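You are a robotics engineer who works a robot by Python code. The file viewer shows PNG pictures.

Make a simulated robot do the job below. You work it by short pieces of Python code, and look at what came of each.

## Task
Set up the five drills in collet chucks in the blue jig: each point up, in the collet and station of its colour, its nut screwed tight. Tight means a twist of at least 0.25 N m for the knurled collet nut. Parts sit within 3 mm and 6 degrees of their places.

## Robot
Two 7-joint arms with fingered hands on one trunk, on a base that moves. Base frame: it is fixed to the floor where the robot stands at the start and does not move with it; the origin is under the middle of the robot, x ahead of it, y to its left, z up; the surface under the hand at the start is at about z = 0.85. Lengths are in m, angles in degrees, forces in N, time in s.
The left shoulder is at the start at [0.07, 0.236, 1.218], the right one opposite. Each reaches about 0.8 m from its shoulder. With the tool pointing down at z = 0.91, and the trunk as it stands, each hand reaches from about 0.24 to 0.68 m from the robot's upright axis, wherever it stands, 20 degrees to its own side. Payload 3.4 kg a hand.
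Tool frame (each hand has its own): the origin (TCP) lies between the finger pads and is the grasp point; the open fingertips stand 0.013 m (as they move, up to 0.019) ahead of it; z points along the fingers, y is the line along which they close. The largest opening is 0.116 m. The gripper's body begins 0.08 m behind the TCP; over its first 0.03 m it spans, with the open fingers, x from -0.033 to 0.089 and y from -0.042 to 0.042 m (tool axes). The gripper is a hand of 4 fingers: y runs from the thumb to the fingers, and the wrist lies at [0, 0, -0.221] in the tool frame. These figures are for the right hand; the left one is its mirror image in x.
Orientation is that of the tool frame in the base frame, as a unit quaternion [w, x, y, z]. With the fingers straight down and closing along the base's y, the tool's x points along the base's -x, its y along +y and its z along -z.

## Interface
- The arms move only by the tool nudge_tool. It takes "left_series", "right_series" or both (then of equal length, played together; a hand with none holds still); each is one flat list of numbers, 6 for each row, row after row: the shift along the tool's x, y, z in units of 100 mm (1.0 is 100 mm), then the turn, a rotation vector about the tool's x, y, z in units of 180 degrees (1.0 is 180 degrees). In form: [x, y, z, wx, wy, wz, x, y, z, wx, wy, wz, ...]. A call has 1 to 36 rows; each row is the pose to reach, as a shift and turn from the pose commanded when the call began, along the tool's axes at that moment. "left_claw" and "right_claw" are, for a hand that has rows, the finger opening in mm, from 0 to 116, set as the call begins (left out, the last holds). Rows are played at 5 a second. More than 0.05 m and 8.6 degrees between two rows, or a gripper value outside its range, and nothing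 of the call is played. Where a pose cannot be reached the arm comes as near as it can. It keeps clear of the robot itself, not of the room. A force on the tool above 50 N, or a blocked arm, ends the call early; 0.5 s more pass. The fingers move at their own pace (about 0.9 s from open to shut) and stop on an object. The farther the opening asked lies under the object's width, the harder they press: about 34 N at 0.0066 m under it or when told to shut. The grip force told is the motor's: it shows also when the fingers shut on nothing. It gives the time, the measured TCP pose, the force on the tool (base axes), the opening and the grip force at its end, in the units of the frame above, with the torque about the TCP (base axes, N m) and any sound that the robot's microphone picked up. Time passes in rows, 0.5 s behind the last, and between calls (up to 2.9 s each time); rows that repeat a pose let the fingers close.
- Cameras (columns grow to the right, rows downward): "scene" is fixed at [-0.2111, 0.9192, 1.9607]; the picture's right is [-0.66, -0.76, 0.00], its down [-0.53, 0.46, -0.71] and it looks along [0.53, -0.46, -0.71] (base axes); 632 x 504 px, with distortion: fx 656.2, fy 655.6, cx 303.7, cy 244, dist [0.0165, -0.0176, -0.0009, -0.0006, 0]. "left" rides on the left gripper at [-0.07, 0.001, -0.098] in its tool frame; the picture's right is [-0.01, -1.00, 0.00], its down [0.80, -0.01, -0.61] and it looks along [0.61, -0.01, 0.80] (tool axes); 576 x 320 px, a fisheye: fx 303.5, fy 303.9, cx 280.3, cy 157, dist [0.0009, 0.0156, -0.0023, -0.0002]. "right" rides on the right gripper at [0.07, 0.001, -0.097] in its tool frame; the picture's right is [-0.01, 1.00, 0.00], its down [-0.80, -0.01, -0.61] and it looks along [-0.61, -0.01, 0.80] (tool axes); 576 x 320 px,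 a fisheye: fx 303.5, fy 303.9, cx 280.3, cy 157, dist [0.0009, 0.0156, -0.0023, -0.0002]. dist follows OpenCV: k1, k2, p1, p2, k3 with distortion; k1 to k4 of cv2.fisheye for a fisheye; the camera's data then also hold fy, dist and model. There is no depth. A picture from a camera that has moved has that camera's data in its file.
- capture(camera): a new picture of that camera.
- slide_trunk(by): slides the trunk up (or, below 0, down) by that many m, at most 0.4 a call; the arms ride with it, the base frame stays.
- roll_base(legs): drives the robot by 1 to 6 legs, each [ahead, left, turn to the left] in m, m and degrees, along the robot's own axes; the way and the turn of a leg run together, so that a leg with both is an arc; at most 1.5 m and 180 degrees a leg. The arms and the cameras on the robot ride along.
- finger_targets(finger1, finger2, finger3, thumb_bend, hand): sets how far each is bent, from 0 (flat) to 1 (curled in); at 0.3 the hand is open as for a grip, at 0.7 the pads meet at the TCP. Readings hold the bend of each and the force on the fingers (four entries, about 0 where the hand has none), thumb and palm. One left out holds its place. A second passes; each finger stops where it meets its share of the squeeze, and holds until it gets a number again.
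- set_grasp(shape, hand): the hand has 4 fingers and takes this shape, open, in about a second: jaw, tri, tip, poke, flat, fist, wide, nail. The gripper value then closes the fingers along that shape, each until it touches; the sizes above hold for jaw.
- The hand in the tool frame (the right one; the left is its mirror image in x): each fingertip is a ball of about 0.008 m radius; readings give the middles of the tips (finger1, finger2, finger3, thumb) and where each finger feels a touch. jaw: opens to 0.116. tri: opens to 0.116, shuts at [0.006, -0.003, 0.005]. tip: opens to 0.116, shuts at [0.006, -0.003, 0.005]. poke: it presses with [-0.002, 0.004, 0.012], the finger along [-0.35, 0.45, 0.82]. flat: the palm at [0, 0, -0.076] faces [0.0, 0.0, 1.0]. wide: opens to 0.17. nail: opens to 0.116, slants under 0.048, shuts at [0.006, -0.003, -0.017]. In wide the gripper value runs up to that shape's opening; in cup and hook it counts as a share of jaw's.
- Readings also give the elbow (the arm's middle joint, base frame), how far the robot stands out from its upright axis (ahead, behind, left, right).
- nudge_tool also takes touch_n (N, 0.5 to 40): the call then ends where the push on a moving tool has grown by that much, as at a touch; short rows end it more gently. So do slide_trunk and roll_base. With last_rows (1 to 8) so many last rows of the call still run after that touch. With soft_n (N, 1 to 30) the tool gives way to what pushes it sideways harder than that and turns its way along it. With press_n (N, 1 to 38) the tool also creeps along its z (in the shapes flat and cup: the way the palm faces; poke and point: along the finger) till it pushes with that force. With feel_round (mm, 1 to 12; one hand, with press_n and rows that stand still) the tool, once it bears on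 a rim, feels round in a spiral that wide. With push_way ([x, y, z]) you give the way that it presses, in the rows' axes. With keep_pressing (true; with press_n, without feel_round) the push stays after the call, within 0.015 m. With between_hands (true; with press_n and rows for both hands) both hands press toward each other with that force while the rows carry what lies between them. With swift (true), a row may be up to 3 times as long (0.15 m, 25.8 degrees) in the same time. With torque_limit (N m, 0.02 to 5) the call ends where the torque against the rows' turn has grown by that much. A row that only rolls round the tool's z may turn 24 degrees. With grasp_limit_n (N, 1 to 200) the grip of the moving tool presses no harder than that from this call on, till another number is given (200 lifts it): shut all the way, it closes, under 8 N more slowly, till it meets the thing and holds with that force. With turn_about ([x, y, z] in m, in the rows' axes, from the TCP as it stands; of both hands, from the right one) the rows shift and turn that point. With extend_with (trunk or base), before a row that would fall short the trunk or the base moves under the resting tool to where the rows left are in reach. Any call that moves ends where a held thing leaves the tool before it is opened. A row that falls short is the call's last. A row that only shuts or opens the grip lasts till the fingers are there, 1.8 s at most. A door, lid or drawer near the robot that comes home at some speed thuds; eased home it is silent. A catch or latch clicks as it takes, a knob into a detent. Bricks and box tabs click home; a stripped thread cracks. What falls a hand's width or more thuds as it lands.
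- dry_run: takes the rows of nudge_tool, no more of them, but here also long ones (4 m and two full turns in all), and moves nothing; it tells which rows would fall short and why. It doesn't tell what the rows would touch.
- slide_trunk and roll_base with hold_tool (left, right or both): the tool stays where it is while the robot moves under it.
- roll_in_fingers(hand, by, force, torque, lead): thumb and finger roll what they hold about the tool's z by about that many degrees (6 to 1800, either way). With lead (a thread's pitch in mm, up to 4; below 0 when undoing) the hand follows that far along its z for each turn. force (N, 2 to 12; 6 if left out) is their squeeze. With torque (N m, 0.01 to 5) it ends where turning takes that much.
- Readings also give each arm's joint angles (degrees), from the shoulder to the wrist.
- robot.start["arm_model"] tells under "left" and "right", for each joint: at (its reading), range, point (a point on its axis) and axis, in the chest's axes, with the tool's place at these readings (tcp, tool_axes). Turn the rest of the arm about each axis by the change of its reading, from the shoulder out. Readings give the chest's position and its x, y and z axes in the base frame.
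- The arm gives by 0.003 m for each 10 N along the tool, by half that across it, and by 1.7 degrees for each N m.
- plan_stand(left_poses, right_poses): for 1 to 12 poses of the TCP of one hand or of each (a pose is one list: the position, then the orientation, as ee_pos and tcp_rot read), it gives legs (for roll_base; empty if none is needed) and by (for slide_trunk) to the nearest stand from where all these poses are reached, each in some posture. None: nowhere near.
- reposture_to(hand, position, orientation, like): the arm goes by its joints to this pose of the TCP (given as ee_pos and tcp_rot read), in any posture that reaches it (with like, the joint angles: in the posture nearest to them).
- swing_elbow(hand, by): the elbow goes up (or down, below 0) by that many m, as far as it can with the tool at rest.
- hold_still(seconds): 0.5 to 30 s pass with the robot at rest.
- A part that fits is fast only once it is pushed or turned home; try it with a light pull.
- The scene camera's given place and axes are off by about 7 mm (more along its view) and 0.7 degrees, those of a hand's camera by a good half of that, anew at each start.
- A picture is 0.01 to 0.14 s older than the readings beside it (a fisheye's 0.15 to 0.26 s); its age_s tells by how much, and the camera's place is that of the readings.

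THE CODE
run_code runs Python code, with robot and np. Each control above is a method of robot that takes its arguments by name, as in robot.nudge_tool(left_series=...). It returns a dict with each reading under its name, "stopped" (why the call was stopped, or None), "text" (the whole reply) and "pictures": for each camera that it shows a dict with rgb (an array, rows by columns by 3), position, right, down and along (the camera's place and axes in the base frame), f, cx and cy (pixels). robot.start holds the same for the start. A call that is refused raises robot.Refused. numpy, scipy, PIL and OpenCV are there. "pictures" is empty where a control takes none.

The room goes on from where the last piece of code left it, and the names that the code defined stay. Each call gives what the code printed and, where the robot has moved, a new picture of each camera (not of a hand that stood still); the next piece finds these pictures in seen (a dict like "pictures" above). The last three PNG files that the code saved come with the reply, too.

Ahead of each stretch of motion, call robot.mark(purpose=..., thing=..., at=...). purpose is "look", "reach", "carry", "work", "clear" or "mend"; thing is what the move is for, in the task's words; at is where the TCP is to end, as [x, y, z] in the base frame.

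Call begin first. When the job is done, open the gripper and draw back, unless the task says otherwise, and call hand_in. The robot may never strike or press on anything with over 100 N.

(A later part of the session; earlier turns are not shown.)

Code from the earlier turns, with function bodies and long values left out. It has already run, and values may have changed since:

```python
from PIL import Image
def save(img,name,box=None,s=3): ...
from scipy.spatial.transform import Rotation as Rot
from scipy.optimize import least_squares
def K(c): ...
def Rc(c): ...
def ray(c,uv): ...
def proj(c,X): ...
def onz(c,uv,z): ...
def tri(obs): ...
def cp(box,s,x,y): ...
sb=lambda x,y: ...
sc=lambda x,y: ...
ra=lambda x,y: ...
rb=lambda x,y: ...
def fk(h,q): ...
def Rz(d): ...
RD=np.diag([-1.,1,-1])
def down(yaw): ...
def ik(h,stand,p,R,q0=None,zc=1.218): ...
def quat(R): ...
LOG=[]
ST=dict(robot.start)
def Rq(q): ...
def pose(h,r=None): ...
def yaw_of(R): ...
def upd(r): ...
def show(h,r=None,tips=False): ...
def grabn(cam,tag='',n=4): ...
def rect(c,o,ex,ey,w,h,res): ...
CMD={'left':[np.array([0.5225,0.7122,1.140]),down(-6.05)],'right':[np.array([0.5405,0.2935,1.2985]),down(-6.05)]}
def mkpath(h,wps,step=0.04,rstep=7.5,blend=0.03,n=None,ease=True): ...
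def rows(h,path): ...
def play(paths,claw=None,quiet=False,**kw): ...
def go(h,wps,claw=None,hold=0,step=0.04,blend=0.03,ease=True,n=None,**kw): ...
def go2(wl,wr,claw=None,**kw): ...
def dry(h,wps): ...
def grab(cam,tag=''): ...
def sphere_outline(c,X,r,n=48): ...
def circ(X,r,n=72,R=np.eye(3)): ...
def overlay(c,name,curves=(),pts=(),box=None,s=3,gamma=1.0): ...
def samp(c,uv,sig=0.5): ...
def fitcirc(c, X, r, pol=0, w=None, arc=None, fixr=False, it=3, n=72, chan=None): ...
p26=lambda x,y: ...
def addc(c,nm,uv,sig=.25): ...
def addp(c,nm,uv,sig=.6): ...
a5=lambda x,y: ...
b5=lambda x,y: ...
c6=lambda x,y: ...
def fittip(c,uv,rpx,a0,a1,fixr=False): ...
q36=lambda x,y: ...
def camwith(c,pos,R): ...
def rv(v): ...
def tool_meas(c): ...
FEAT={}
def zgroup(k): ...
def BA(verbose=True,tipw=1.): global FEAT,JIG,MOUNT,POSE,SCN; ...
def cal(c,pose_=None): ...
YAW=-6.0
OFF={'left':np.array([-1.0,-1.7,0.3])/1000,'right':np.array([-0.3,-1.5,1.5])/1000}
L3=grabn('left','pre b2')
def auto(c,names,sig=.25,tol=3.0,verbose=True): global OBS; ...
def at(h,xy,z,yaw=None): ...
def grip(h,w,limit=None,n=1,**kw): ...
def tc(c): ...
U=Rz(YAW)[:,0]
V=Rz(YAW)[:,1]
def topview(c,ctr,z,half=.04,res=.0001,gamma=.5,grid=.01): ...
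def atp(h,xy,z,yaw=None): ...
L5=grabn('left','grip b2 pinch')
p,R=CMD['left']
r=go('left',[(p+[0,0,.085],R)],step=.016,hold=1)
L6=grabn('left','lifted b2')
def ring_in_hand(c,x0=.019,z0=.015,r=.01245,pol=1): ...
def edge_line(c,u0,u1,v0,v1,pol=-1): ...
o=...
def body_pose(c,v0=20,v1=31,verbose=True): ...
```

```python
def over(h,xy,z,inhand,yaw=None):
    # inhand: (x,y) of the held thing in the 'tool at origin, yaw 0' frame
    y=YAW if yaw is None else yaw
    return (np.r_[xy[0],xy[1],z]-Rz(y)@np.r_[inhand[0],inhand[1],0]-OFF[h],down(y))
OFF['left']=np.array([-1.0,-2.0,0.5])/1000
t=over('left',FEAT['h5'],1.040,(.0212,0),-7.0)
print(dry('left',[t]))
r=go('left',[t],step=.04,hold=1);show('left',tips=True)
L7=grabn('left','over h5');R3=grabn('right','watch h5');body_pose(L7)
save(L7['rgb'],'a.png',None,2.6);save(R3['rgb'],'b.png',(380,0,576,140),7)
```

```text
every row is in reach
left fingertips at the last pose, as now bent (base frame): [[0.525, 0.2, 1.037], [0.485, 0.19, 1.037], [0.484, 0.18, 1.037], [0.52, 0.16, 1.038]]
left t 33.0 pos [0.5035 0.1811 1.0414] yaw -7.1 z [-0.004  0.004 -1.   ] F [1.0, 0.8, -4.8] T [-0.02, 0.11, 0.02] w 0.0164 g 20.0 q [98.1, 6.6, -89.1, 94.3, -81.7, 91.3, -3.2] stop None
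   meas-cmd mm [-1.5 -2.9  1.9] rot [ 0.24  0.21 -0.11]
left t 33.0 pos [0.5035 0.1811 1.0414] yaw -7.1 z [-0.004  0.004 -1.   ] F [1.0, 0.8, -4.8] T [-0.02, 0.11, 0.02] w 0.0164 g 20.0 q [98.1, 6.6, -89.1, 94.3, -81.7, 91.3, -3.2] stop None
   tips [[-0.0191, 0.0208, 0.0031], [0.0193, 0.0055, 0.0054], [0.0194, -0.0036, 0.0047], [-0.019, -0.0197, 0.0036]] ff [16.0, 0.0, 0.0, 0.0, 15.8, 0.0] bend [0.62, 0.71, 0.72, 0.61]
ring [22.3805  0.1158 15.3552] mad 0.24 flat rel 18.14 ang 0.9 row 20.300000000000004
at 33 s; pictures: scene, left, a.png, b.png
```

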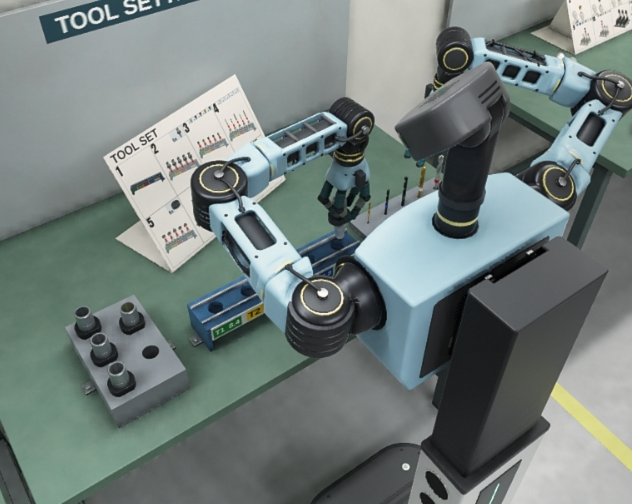

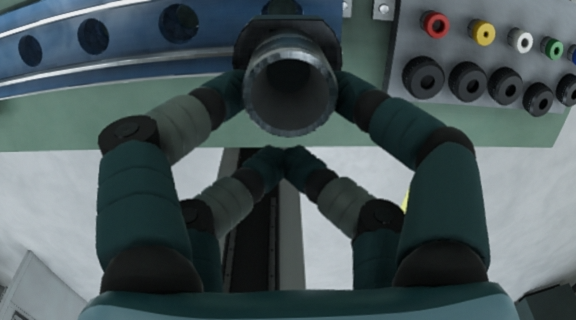

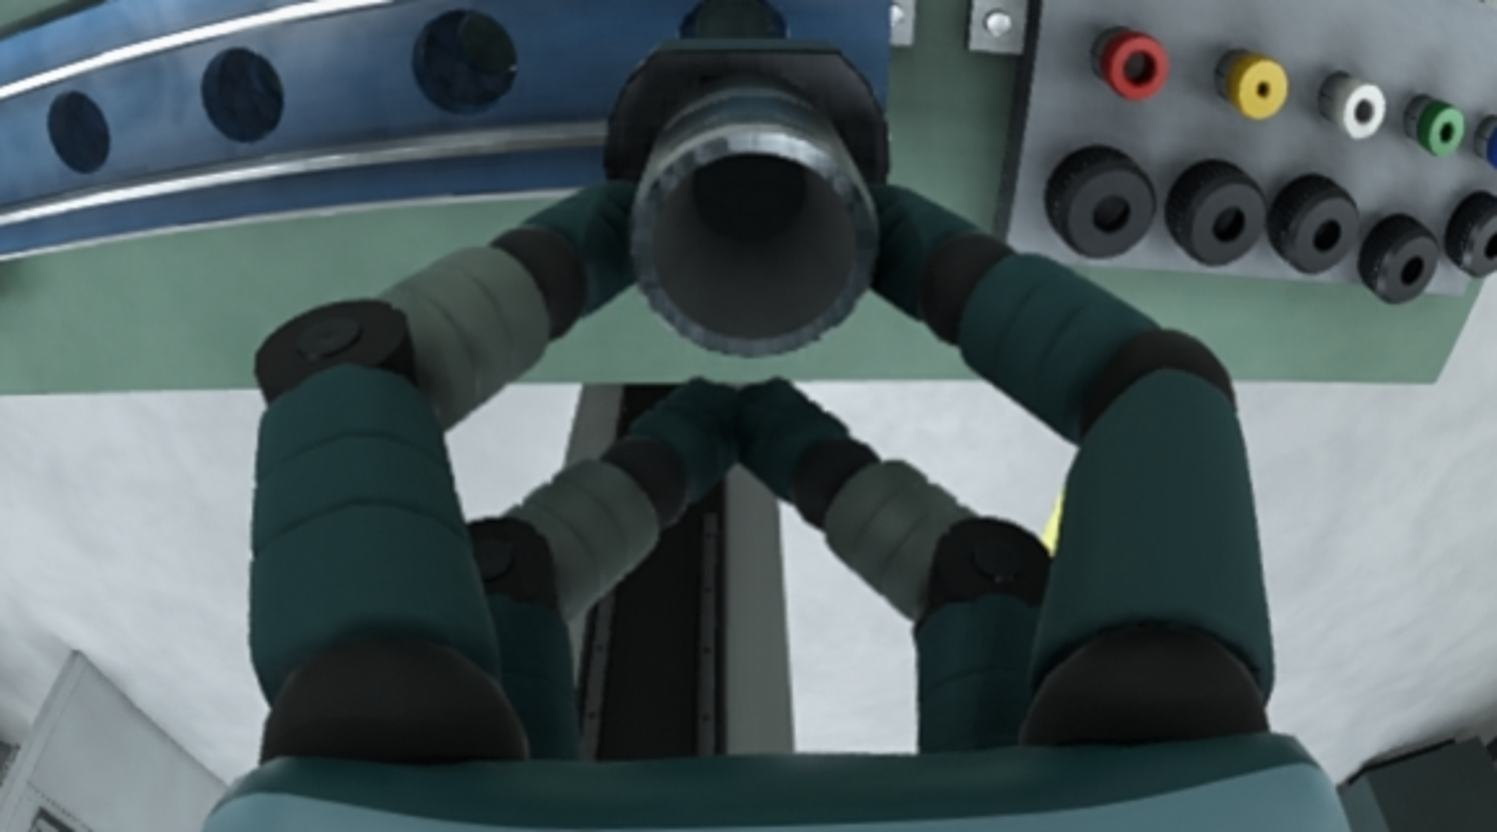

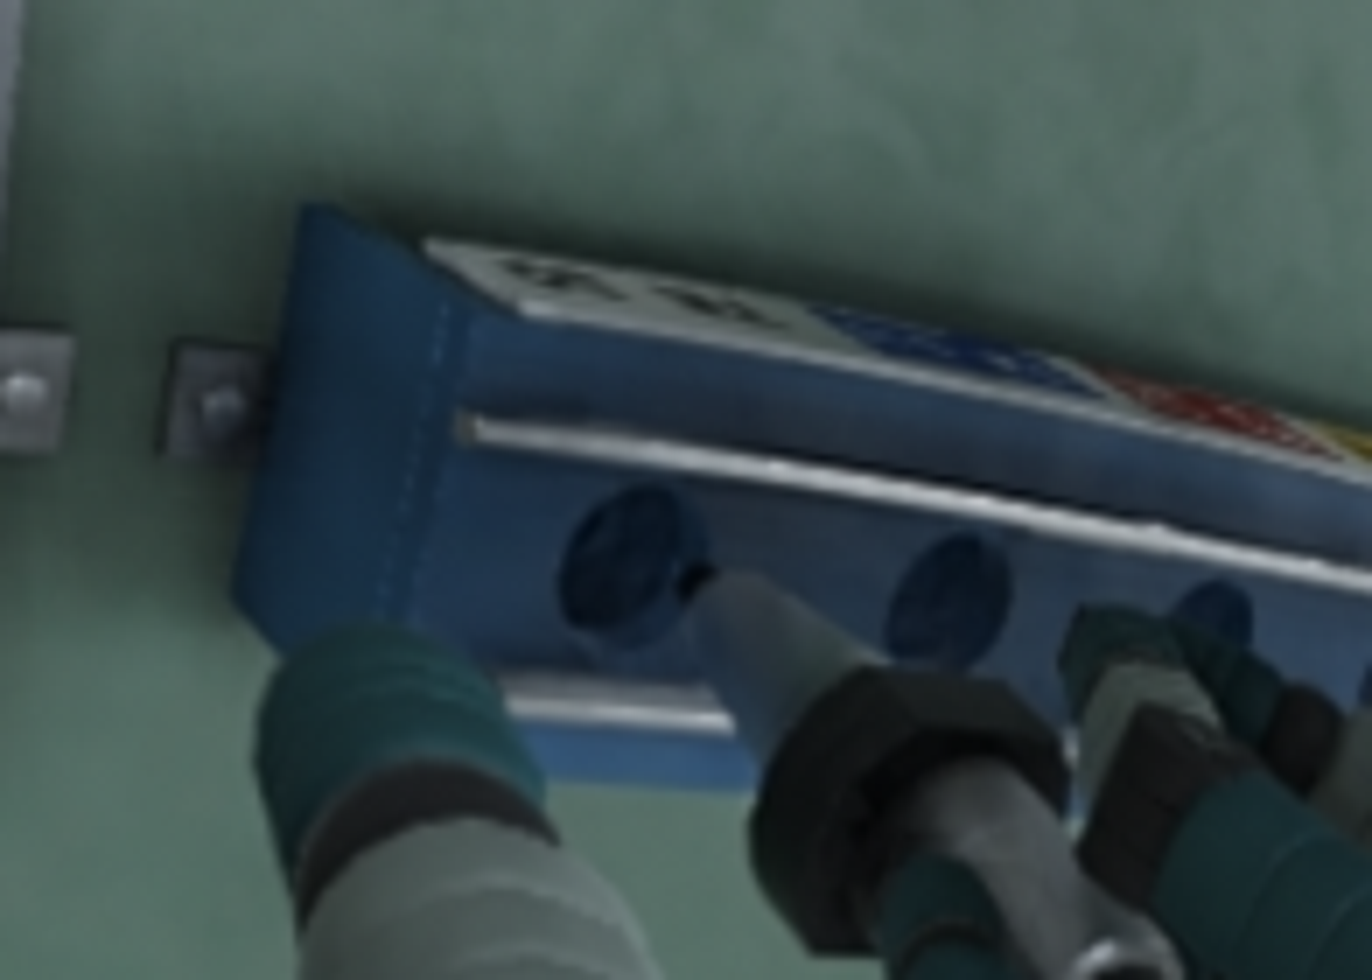

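```python
def ring_in_hand(c,uv=None,x0=.021,z0=.015,r=.01258,pol=1):
    cc=tc(c);best=None
    for dv in (range(-15,10,3) if uv is None else [0]):
        u=proj(cc,[x0,0,z0])+[0,dv] if uv is None else uv
        o=fitcirc(cc,onz(cc,u,z0),r,pol,w=.0015,it=3)
        if o is None: continue
        sc_=o['n']/(o['mad']+.05)*(abs(o['r']-r)<.0012)
        if best is None or sc_>best[0]: best=(sc_,o)
    o=best[1]
    for i in range(2):
        X=cc['position']+(o['X']-cc['position'])*r/o['r'];o=fitcirc(cc,X,r,pol,it=2,w=.0007)
    return o
for c in(L5,L6,L7): body_pose(c,17,31)
print(ST.get('left_touch'),LOG[-1].get('left_touch'))
o=auto(L7,['h2','h3','h4','c_red','c_yel','c_wh','c_gr','n1','n2','n3','n4'],tol=4);addp(L7,'sTl',p26(997,22));BA()
Image.fromarray(np.hstack([overlay(c,None,[ring_in_hand(c)['pts']],box=(220,0,360,160),s=5,gamma=.6) for c in(L6,L7)])).save('a.png')
```

```text
ring [20.2726 -0.4577 17.0129] mad 0.15 flat rel 17.83 ang 2.0 row 26.400000000000134
ring [22.2271  0.0069 16.4608] mad 0.11 flat rel 17.11 ang 1.2 row 23.30000000000009
ring [26.3318 -0.1677 16.5977] mad 0.26 flat rel 14.46 ang 0.9 row 20.300000000000047
[[-0.0195, 0.0152, 0.0037], None, None, [-0.0201, -0.015, 0.0047]] [[-0.0195, 0.0152, 0.0037], None, None, [-0.0201, -0.015, 0.0047]]
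   h2 d mm [ 1.4 -0.3] r 16.02 mad 0.09 n 72
   h3 d mm [ 1.4 -0.1] r 16.12 mad 0.09 n 72
   h4 d mm [ 1.3 -0.1] r 16.12 mad 0.11 n 69
   c_red d mm [ 1.3 -0.5] r 6.83 mad 0.09 n 72
   c_yel d mm [ 1.  -0.9] r 2.87 mad 0.06 n 72
   c_wh d mm [ 1. -1.] r 5.33 mad 0.17 n 72
   c_gr d mm [ 1.1 -1.7] r 4.69 mad 0.07 n 72
   n1 d mm [1.6 0.2] r 7.83 mad 0.07 n 72
   n2 d mm [1.6 0.2] r 7.78 mad 0.06 n 72
   n3 d mm [ 1.4 -0. ] r 7.68 mad 0.07 n 72
   n4 d mm [ 1.2 -0.2] r 7.62 mad 0.07 n 72
cost 24.74605127916069 458 tip [0.008  0.0004]
left [ 1.5695  3.4426 -4.2035] [ 0.2457  0.4122 -0.151 ] sd [0.8 0.4 1.5]
right [ 3.8196  0.0443 -6.0944] [ 0.1866  0.0035 -0.2835] sd [0.7 0.5 1.3]
scene [-0.531   2.0273 -4.2687] [-0.0842 -0.2318 -0.2776] sd [4.7 3.6 4.4]
1 right start d [0.7 0.8 0.3] [ 0.   -0.02  0.03] vs cmd None
4 right A d [-0.5  0.   0.1] [ 0.02  0.02 -0.02] vs cmd (array([0.3, 0.1, 0.2]), array([-0.23,  0.1 , -0.03]))
5 left A d [-0.4 -1.6  1. ] [-0.04  0.01  0.01] vs cmd (array([-0.6, -1.3,  0.2]), array([-0.25,  0.23, -0.04]))
6 left above b2 d [ 0.5  0.6 -0.6] [ 0.    0.01 -0.03] vs cmd (array([-1.5, -2.4,  0.5]), array([-0.14,  0.15,  0.02]))
7 right wait d [-0.5 -0.5 -0.7] [-0.04  0.01  0.01] vs cmd (array([-0.3, -2. ,  2.1]), array([-0.15,  0.03,  0.02]))
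8 left pre b2 d [-0.1  0.6  0.9] [-0.02  0.01 -0.01] vs cmd (array([-2.3, -2.2,  0.3]), array([-0.17,  0.09, -0.04]))
9 left grip b2 d [ 1.  -0.2 -0.6] [ 0.01 -0.03  0.04] vs cmd (array([-1.2, -2.4, -1.1]), array([-0.12,  0.2 , -0.05]))
12 left over h5 d [-0.5 -0.1 -0.3] [0.03 0.02 0.01] vs cmd (array([-2.3, -3.4,  2. ]), array([ 0.17,  0.27, -0.06]))
[(0, 'b1', array([0., 1.]))]
at 33 s; pictures: a.png
```

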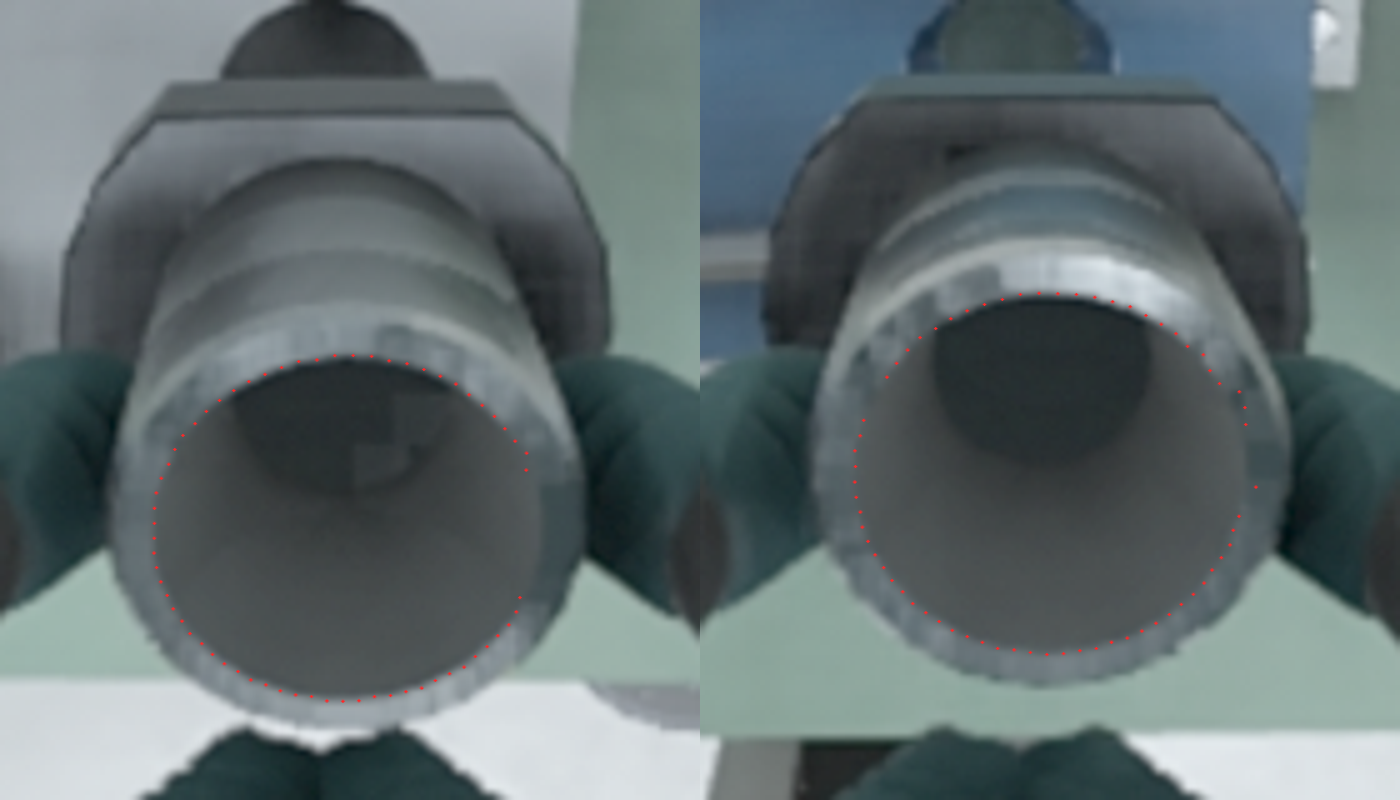

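```python
OFF['left']=np.array([-2.2,-3.3,1.5])/1000
t1=over('left',FEAT['h5'],1.012,(.0215,0),-7.0);t2=over('left',FEAT['h5'],0.985,(.0235,0),-7.0);t3=over('left',FEAT['h5'],0.957,(.026,0),-7.0)
r=go('left',[t1,t2],step=.018,ease=False)
r=go('left',[t3],step=.005,ease=False,touch_n=8);show('left',tips=True)
L8=grabn('left','in h5',2);R4=grabn('right','watch h5',2);body_pose(L8,14,31)
save(L8['rgb'],'a.png',(140,0,440,180),5);save(R4['rgb'],'b.png',(380,0,576,140),7)
```

```text
left t 34.5 pos [0.5035 0.1818 0.9853] yaw -7.1 z [-0.004  0.    -1.   ] F [-0.1, -0.2, -6.3] T [0.0, 0.09, 0.02] w 0.0164 g 20.0 q [93.2, 7.0, -94.1, 95.8, -87.1, 85.9, -2.5] stop None
   meas-cmd mm [-0.7 -3.8  1.8] rot [ 0.01  0.23 -0.11]
left t 35.8 pos [0.5029 0.1812 0.9797] yaw -7.1 z [-0.002  0.002 -1.   ] F [1.0, -0.1, -4.3] T [0.07, 0.05, 0.02] w 0.0165 g 20.0 q [92.8, 6.8, -94.6, 95.7, -87.8, 85.4, -2.3] stop stopped in row 4 (left hand): the force on the tool changed by as much as was asked; the commanded pose now lies on the row's line, as far along as the tool got
   meas-cmd mm [ 1.2 -4.7 24.2] rot [ 0.12  0.11 -0.11]
left t 35.8 pos [0.5029 0.1812 0.9797] yaw -7.1 z [-0.002  0.002 -1.   ] F [1.0, -0.1, -4.3] T [0.07, 0.05, 0.02] w 0.0165 g 20.0 q [92.8, 6.8, -94.6, 95.7, -87.8, 85.4, -2.3] stop stopped in row 4 (left hand): the force on the tool changed by as much as was asked; the commanded pose now lies on the row's line, as far along as the tool got
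   tips [[-0.019, 0.0191, 0.0039], [0.0193, 0.0055, 0.0054], [0.0194, -0.0036, 0.0047], [-0.019, -0.0197, 0.0036]] ff [18.5, 0.0, 0.0, 0.0, 18.1, 0.1] bend [0.63, 0.71, 0.72, 0.6]
ring [26.5255 -0.8238 16.7995] mad 0.23 flat rel 14.88 ang 1.1 row 18.69999999999998
at 36 s; pictures: scene, left, a.png, b.png
```

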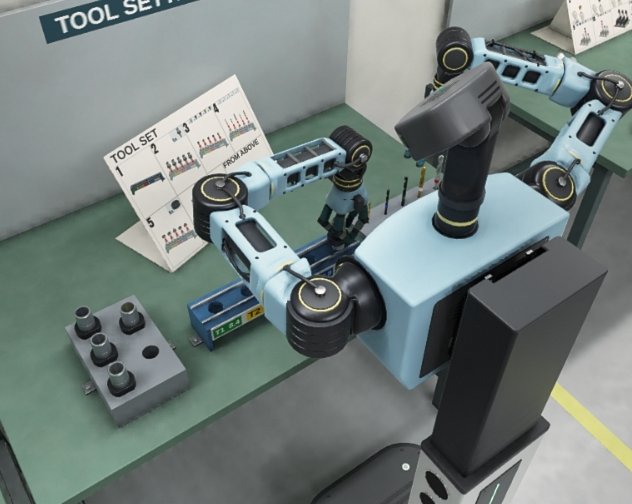

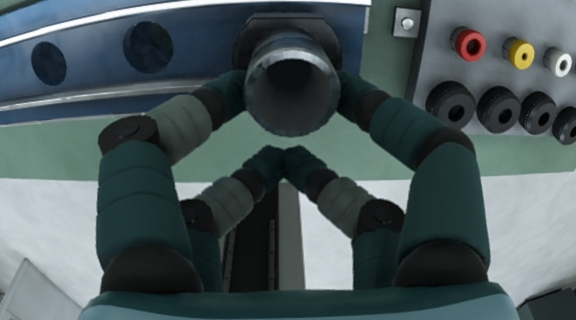

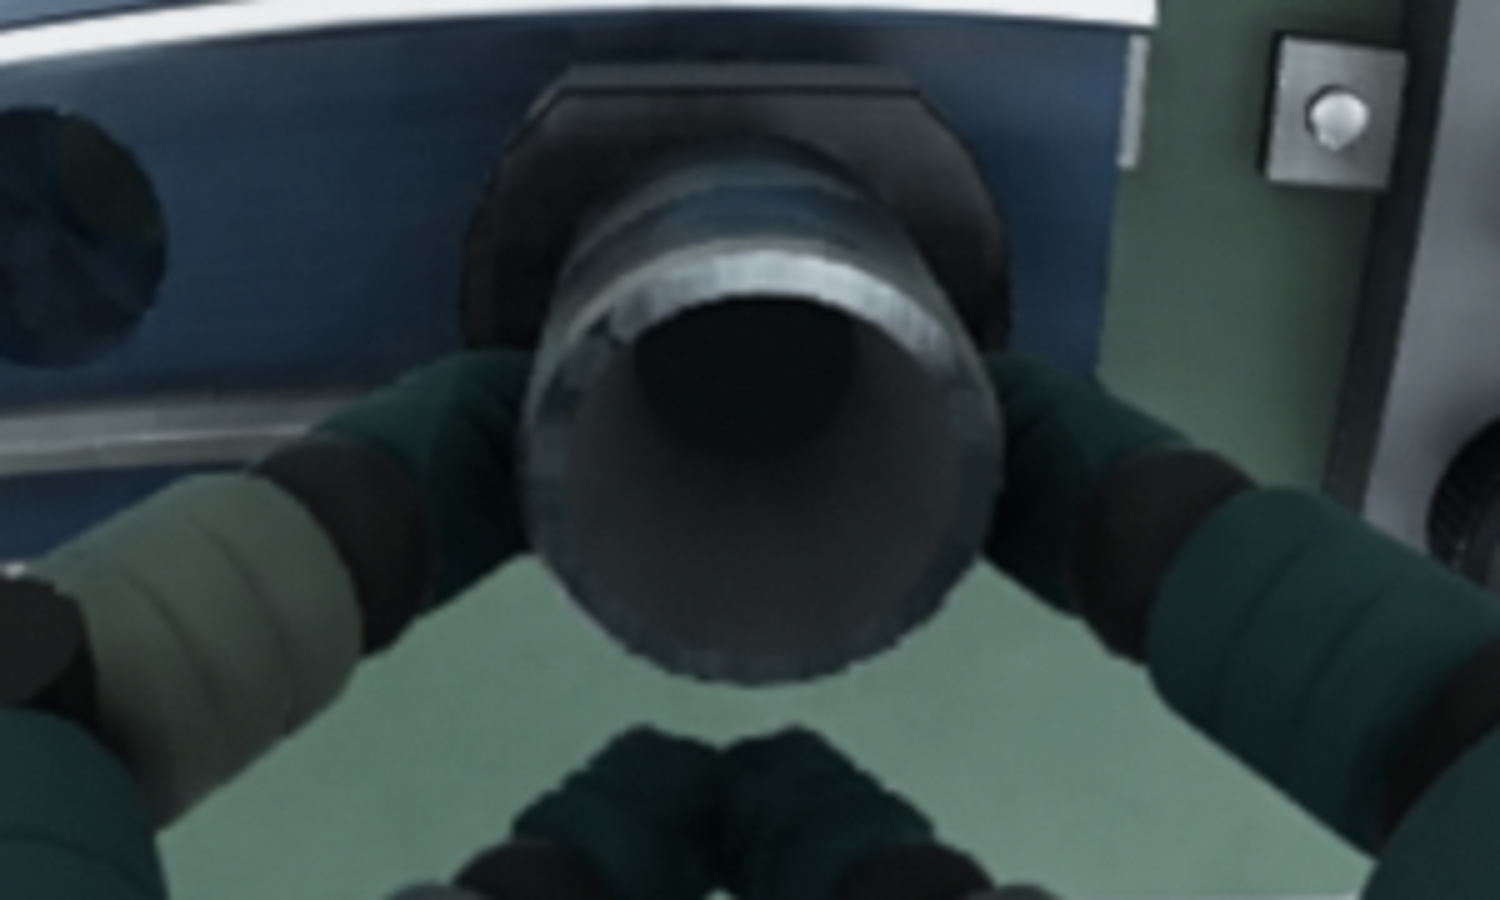

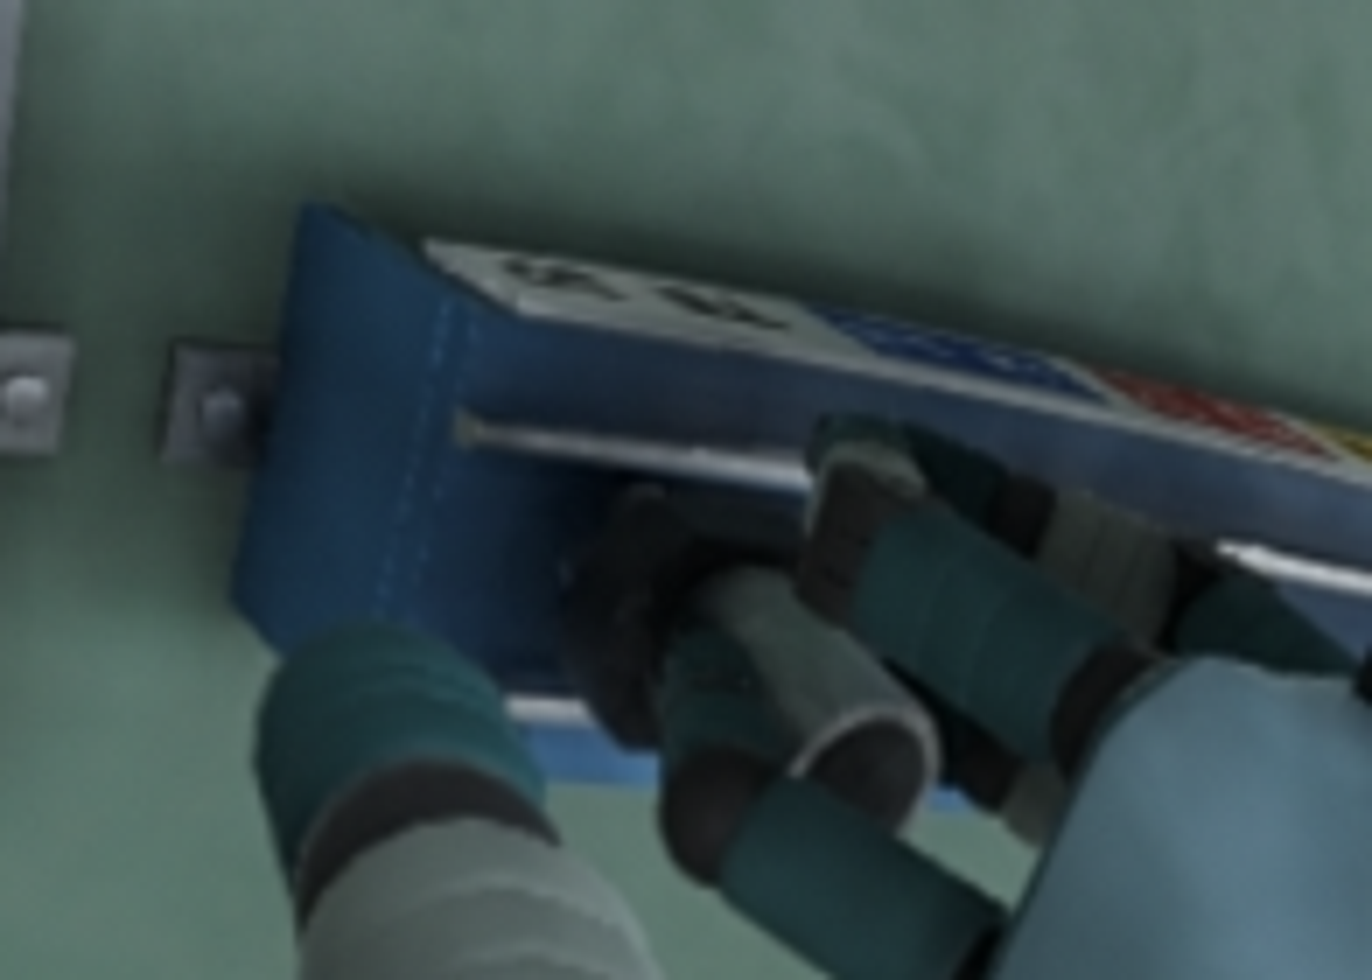

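```python
o=auto(L8,['h3','h4','c_red','c_yel','c_wh','n1','n2','n3'],tol=4);addp(L8,'sTl',cp((140,0),5,1338,118));BA(False)
p,R=POSE[L8['id']];print('tool',p,np.degrees(Rot.from_matrix(R@down(-7).T).as_rotvec()))
X,rel,ang=body_pose(L8,14,31)
top=p+R@RD.T@X;print('body top vs hole, U V z',(top-FEAT['h5'])@np.c_[U,V,[0,0,1]]*1000)
print('t2',t2[0],'t3',t3[0]);print(LOG[-1]['text'])
```

```text
h3 d mm [2.1 1.7] r 16.43 mad 0.08 n 72
   h4 d mm [2.  0.6] r 16.40 mad 0.15 n 71
   c_red d mm [ 1.8 -1.3] r 6.91 mad 0.10 n 72
   c_yel d mm [ 1.7 -1.6] r 3.13 mad 0.15 n 72
   c_wh d mm [ 2.2 -1. ] r 5.10 mad 0.15 n 72
   n1 d mm [ 1.2 -1.1] r 7.93 mad 0.08 n 72
   n2 d mm [ 1.4 -1.4] r 7.84 mad 0.06 n 72
   n3 d mm [ 1.4 -1.5] r 7.76 mad 0.10 n 72
tool [0.5022 0.1808 0.9805] [ 0.0461  0.0048 -0.0738]
ring [27.715  -0.3846 22.1627] mad 0.32 flat rel 14.61 ang 1.2 row 18.69999999999998
body top vs hole, U V z [ 4.2179 -1.8323 82.1346]
t2 [0.5042 0.1856 0.9835] t3 [0.5017 0.1859 0.9555]
t: 35.8
left_ee_pos: [0.5029, 0.1812, 0.9797]
left_tcp_rot: [-0.001, 0.062, 0.998, 0.001]
left_force: [1.0, -0.1, -4.3]
left_ft_torque: [0.07, 0.05, 0.02]
left_gripper_width: 0.0165
left_grasp_force: 20.0
left_shape: tri
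left_bend: [0.63, 0.71, 0.72, 0.6]
left_finger forces: [18.5, 0.0, 0.0, 0.0, 18.1, 0.1]
left_fingertips: [[-0.019, 0.0191, 0.0039], [0.0193, 0.0055, 0.0054], [0.0194, -0.0036, 0.0047], [-0.019, -0.0197, 0.0036]]
left_touch: [[-0.0199, 0.0134, 0.004], -, -, [-0.0201, -0.0158, 0.004]]
left_joint angles: [92.8, 6.8, -94.6, 95.7, -87.8, 85.4, -2.3]
left_elbow: [0.4937, 0.4868, 1.2288]
right_ee_pos: [0.4608, -0.0432, 1.1211]
right_tcp_rot: [-0.002, 0.053, 0.999, 0.0]
right_force: [-0.8, -1.0, 0.9]
right_ft_torque: [0.02, 0.0, 0.03]
right_gripper_width: 0.1157
right_grasp_force: 0.1
right_shape: jaw
right_bend: [0.3, 0.3, 0.3, 0.3]
right_finger forces: [0.0, 0.0, 0.0, 0.0, 0.1, 0.1]
right_fingertips: [[0.0191, 0.0665, 0.0049], [-0.0193, 0.066, 0.0044], [-0.0187, -0.0662, 0.0053], [0.0192, -0.0656, 0.0047]]
right_joint angles: [123.7, 75.9, -100.5, 124.0, 109.3, -103.8, -40.3]
right_elbow: [0.2249, -0.222, 1.2636]
left joints allow a turn about the tool's z of: [170.0, -170.0]
trunk travel left (down, up): [-0.722, 0.218]
robot x, y, heading: [0.1305, 0.2834, -6.0]
stands out: [0.48, 0.263, 0.3, 0.563]
chest position: [0.1318, 0.2819, 1.2147]
chest axes: [[0.9944, -0.1056, -0.0033], [0.1056, 0.9944, 0.0016], [0.0031, -0.0019, 1.0]]
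stopped in row 4 (left hand): the force on the tool changed by as much as was asked; the commanded pose now lies on the row's line, as far along as the tool got
at 36 s; pictures: none, as the robot has not moved
```

```python
OFF={'left':np.zeros(3),'right':np.zeros(3)}
CMD['right'][0]=CMD['right'][0]+np.array([-0.3,-2.0,2.1])/1000
CMD['left'][0]=POSE[L8['id']][0]+[0,0,-.0003]
def sync(h,path):
    # after an early stop: the commanded pose lies on the path as far as the tool got
    z=pose(h)[0][2];D=np.array([p for p,_ in path]);i=np.argsort(D[:,2])
    CMD[h]=[np.array([np.interp(z,D[i,2],D[i,k]) for k in range(2)]+[z]),path[-1][1].copy()]
def descend(h,wps,touch,step=.005,**kw):
    p0=tuple(CMD[h]);path=mkpath(h,wps,step=step,ease=False,blend=.003);r=play({h:path},touch_n=touch,**kw)
    if r['stopped']: sync(h,[p0]+path)
    return r
t1=over('left',FEAT['h5'],0.976,(.0242,-.0003),-7.0);t3=over('left',FEAT['h5'],0.956,(.0253,-.0003),-7.0)
r=descend('left',[t1,t3],11,step=.004);show('left',tips=True)
L9=grabn('left','in h5',2);R5=grabn('right','watch h5',2)
save(L9['rgb'],'a.png',(140,0,440,180),5);save(R5['rgb'],'b.png',(380,0,576,140),7)
```

```text
left t 37.0 pos [0.5028 0.1832 0.98  ] yaw -7.1 z [ 0.004 -0.004 -1.   ] F [-0.2, -0.1, -2.6] T [-0.07, 0.07, 0.01] w 0.0167 g 20.0 q [92.7, 7.6, -94.7, 96.8, -88.2, 85.1, -2.0] stop stopped in row 4 (left hand): the force on the tool changed by as much as was asked; the commanded pose now lies on the row's line, as far along as the tool got
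   meas-cmd mm [ 2.2  0.5 24. ] rot [-0.24 -0.21 -0.11]
left t 37.0 pos [0.5028 0.1832 0.98  ] yaw -7.1 z [ 0.004 -0.004 -1.   ] F [-0.2, -0.1, -2.6] T [-0.07, 0.07, 0.01] w 0.0167 g 20.0 q [92.7, 7.6, -94.7, 96.8, -88.2, 85.1, -2.0] stop stopped in row 4 (left hand): the force on the tool changed by as much as was asked; the commanded pose now lies on the row's line, as far along as the tool got
   tips [[-0.0192, 0.0189, 0.0027], [0.0193, 0.0055, 0.0054], [0.0194, -0.0036, 0.0047], [-0.019, -0.0197, 0.0036]] ff [17.5, 0.0, 0.0, 0.1, 18.3, 0.0] bend [0.63, 0.71, 0.72, 0.6]
at 37 s; pictures: scene, a.png, b.png
```

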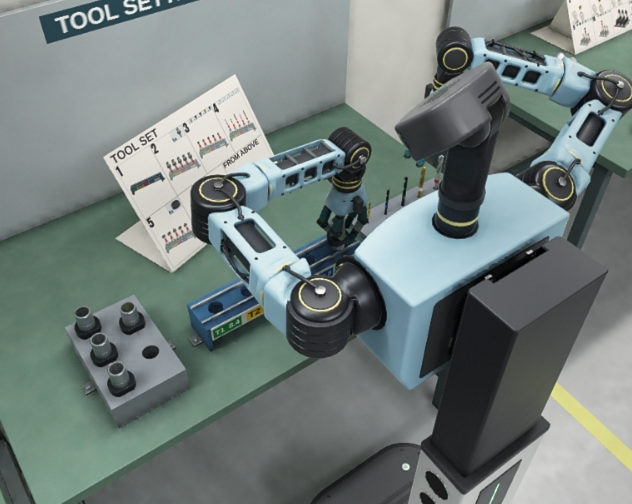

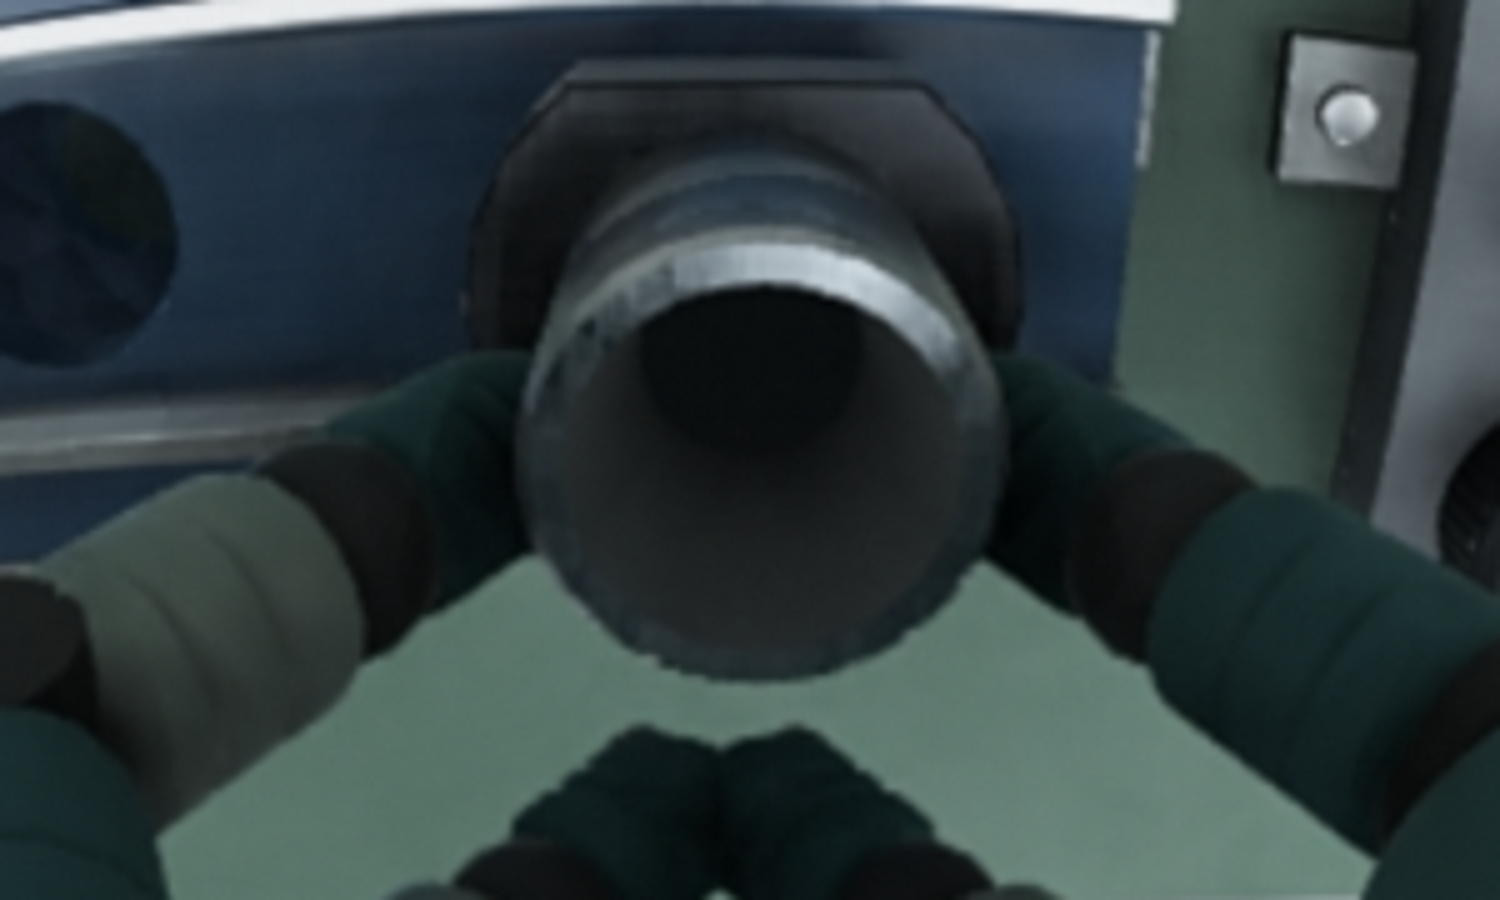

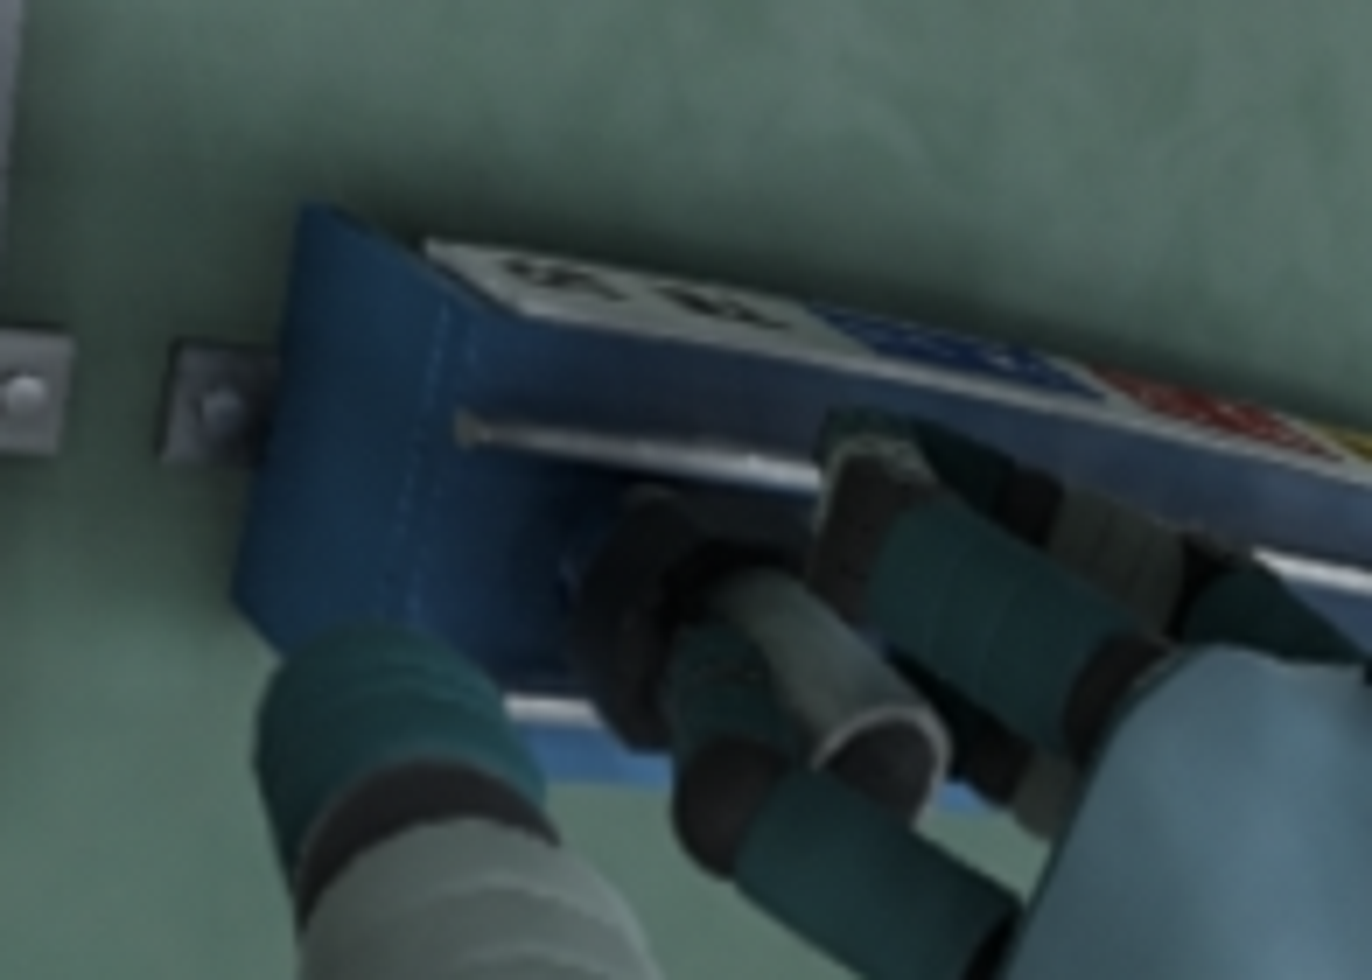

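```python
o=auto(L9,['h3','h4','c_red','c_yel','c_wh','n1','n2','n3'],tol=4,verbose=False);addp(L9,'sTl',cp((140,0),5,1348,116));BA(False)
def edge_pts(c,uv,nrm,pol,w=3.):
    rs=np.linspace(-w,w,31);I=samp(c,uv[:,None,:]+nrm[:,None,:]*rs[None,:,None]);g=np.gradient(I,axis=1)
    s=np.linalg.norm(g,axis=2) if pol==0 else pol*g.sum(2);j=s.argmax(1)
    return rs[j],s.max(1)*((j>0)&(j<30))
def normals(uv):
    t=np.gradient(uv,axis=0);t/=np.linalg.norm(t,axis=1)[:,None];return np.c_[t[:,1],-t[:,0]]
def fit_model(cams,curves,x0,prior,ws=(5,3,2,1.5)):
    # curves(x)-> list of (cam index, Nx3 points, polarity along the normal that points away from 'inside' point, inside point)
    x=np.array(x0,float);x00=x.copy()
    for w in ws:
        tg=[]
        for ci,Pts,pol,ins in curves(x):
            uv=proj(cams[ci],Pts);n=normals(uv);n*=np.sign(((uv-proj(cams[ci],ins))*n).sum(1).mean())
            d,s=edge_pts(cams[ci],uv,n,pol,w);hh,ww=cams[ci]['rgb'].shape[:2];s=s*((uv[:,1]>1)&(uv[:,1]<hh-2)&(uv[:,0]>1)&(uv[:,0]<ww-2))
            tg.append((uv+n*d[:,None],n,np.sqrt(np.clip(s/(np.percentile(s,60)+1e-6),0,1))))
        def f(x): return np.concatenate([((proj(cams[ci],Pts)-q)*n).sum(1)*wt for (ci,Pts,_,_),(q,n,wt) in zip(curves(x),tg)]+[(x-x00)/np.array(prior)*.3])
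        o=least_squares(f,x,loss='cauchy',f_scale=.4 if w<3 else 1.5,x_scale=np.array(prior));x=o.x
    return x,float(np.median(np.abs(o.fun))),[proj(cams[ci],Pts) for ci,Pts,_,_ in curves(x)]
BD=dict(ri=.01258,ro=.0152,hf=.047,hb=.057,flat=.0190,rf=.025)
def bodyR(x): return Rot.from_euler('xyz',x[3:6],degrees=True).as_matrix()
def body_curves(x):
    R=bodyR(x);X=x[:3];s=np.linspace(-.013,.013,20);o=[]
    o.append((0,circ(X,BD['ri'],60,R),1,X))
    t=np.radians(np.linspace(125,235,20));o.append((0,X+(BD['ro']*np.c_[np.cos(t),np.sin(t),0*t])@R.T,0,X))
    o.append((0,X+np.c_[0*s+BD['flat'],s,0*s-BD['hf']]@R.T,-1,X))
    for sg in(1,-1):
        t=np.radians(np.linspace(45,80,14))*sg;o.append((0,X+np.c_[BD['rf']*np.cos(t),BD['rf']*np.sin(t),0*t-BD['hf']]@R.T,0,X+R@[0,0,-BD['hf']]))
    return o
def body_fit(c,x0=(.022,0,.016,0,0,0),name=None):
    cc=tc(c);r0=ring_in_hand(c) if x0 is None else None
    x,mad,cv=fit_model([cc],body_curves,x0,[.005,.003,.002,3,5,5])
    print('body in hand',(x[:3]*1000).round(1),'tilt',x[3:].round(1),'mad %.2f'%mad)
    return x,overlay(c,name,cv,box=(220,0,360,160),s=5,gamma=.6)
ims=[]
for c,x0 in((L5,(.0205,0,.017,0,0,0)),(L9,(.027,0,.017,0,4,0))):
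    x,im=body_fit(c,x0);ims.append(im)
Image.fromarray(np.hstack(ims)).save('a.png')
p,R=POSE[L9['id']];top=p+R@RD.T@x[:3];print(p,np.degrees(Rot.from_matrix(R@down(-7).T).as_rotvec()),(top-FEAT['h5'])@np.c_[U,V,[0,0,1]]*1000)
```

```text
body in hand [19.7 -0.5 15.7] tilt [0.7 1.5 2. ] mad 0.21
body in hand [26.8 -0.7 16.5] tilt [-0.8  1.7  1. ] mad 0.10
[0.5015 0.1833 0.9797] [-0.2492 -0.2179 -0.0661] [ 2.3213  0.0938 75.5808]
at 37 s; pictures: a.png
```

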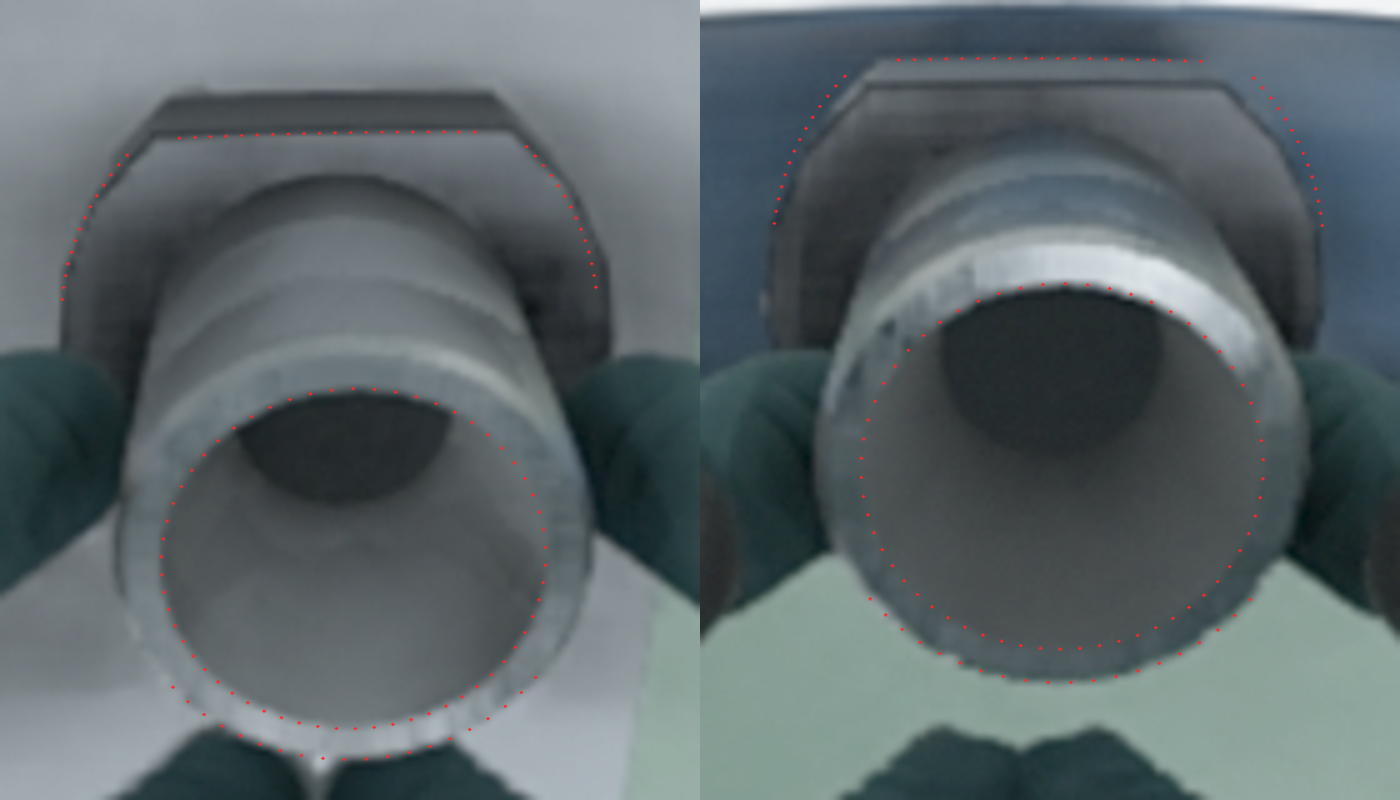

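```python
BD.update(flat=.0188,hf=.0435,rf=.0245)
def body_fit(c,x0=(.022,0,.016,0,0,0),name=None,ws=(2.5,2,1.5,1.5)):
    cc=tc(c)
    x,mad,cv=fit_model([cc],body_curves,x0,[.005,.003,.002,3,5,5],ws)
    print('body in hand',(x[:3]*1000).round(1),'tilt',x[3:].round(1),'mad %.2f'%mad)
    return x,overlay(c,name,cv,box=(220,0,360,160),s=5,gamma=.6)
ims=[]
for c,x0 in((L5,(.0197,-.0005,.0157,0,0,2)),(L9,(.0268,-.0007,.0165,-.5,4.5,1))):
    x,im=body_fit(c,x0);ims.append(im)
Image.fromarray(np.hstack(ims)).save('a.png')
o=auto(R5,['c_red','c_yel','c_wh','c_gr','c_bl','n1','n2','n3','n5'],tol=4,verbose=False);addp(R5,'sJr',cp((380,0),7,222,407));BA(False)
p,R=POSE[L9['id']];W=R@RD.T;top=p+W@x[:3];Rb=W@bodyR(x);cr=cal(R5)
overlay(R5,'b.png',[proj(cr,circ(top,.0152,60,Rb)),proj(cr,circ(top+Rb@[0,0,-.057],.0245,60,Rb))],box=(430,40,560,140),s=9,gamma=.55);
```

```text
body in hand [19.8 -0.4 16.1] tilt [-0.7  0.3  2.4] mad 0.15
body in hand [26.3 -0.8 15.4] tilt [0.1 4.1 1.4] mad 0.15
at 37 s; pictures: a.png, b.png
```

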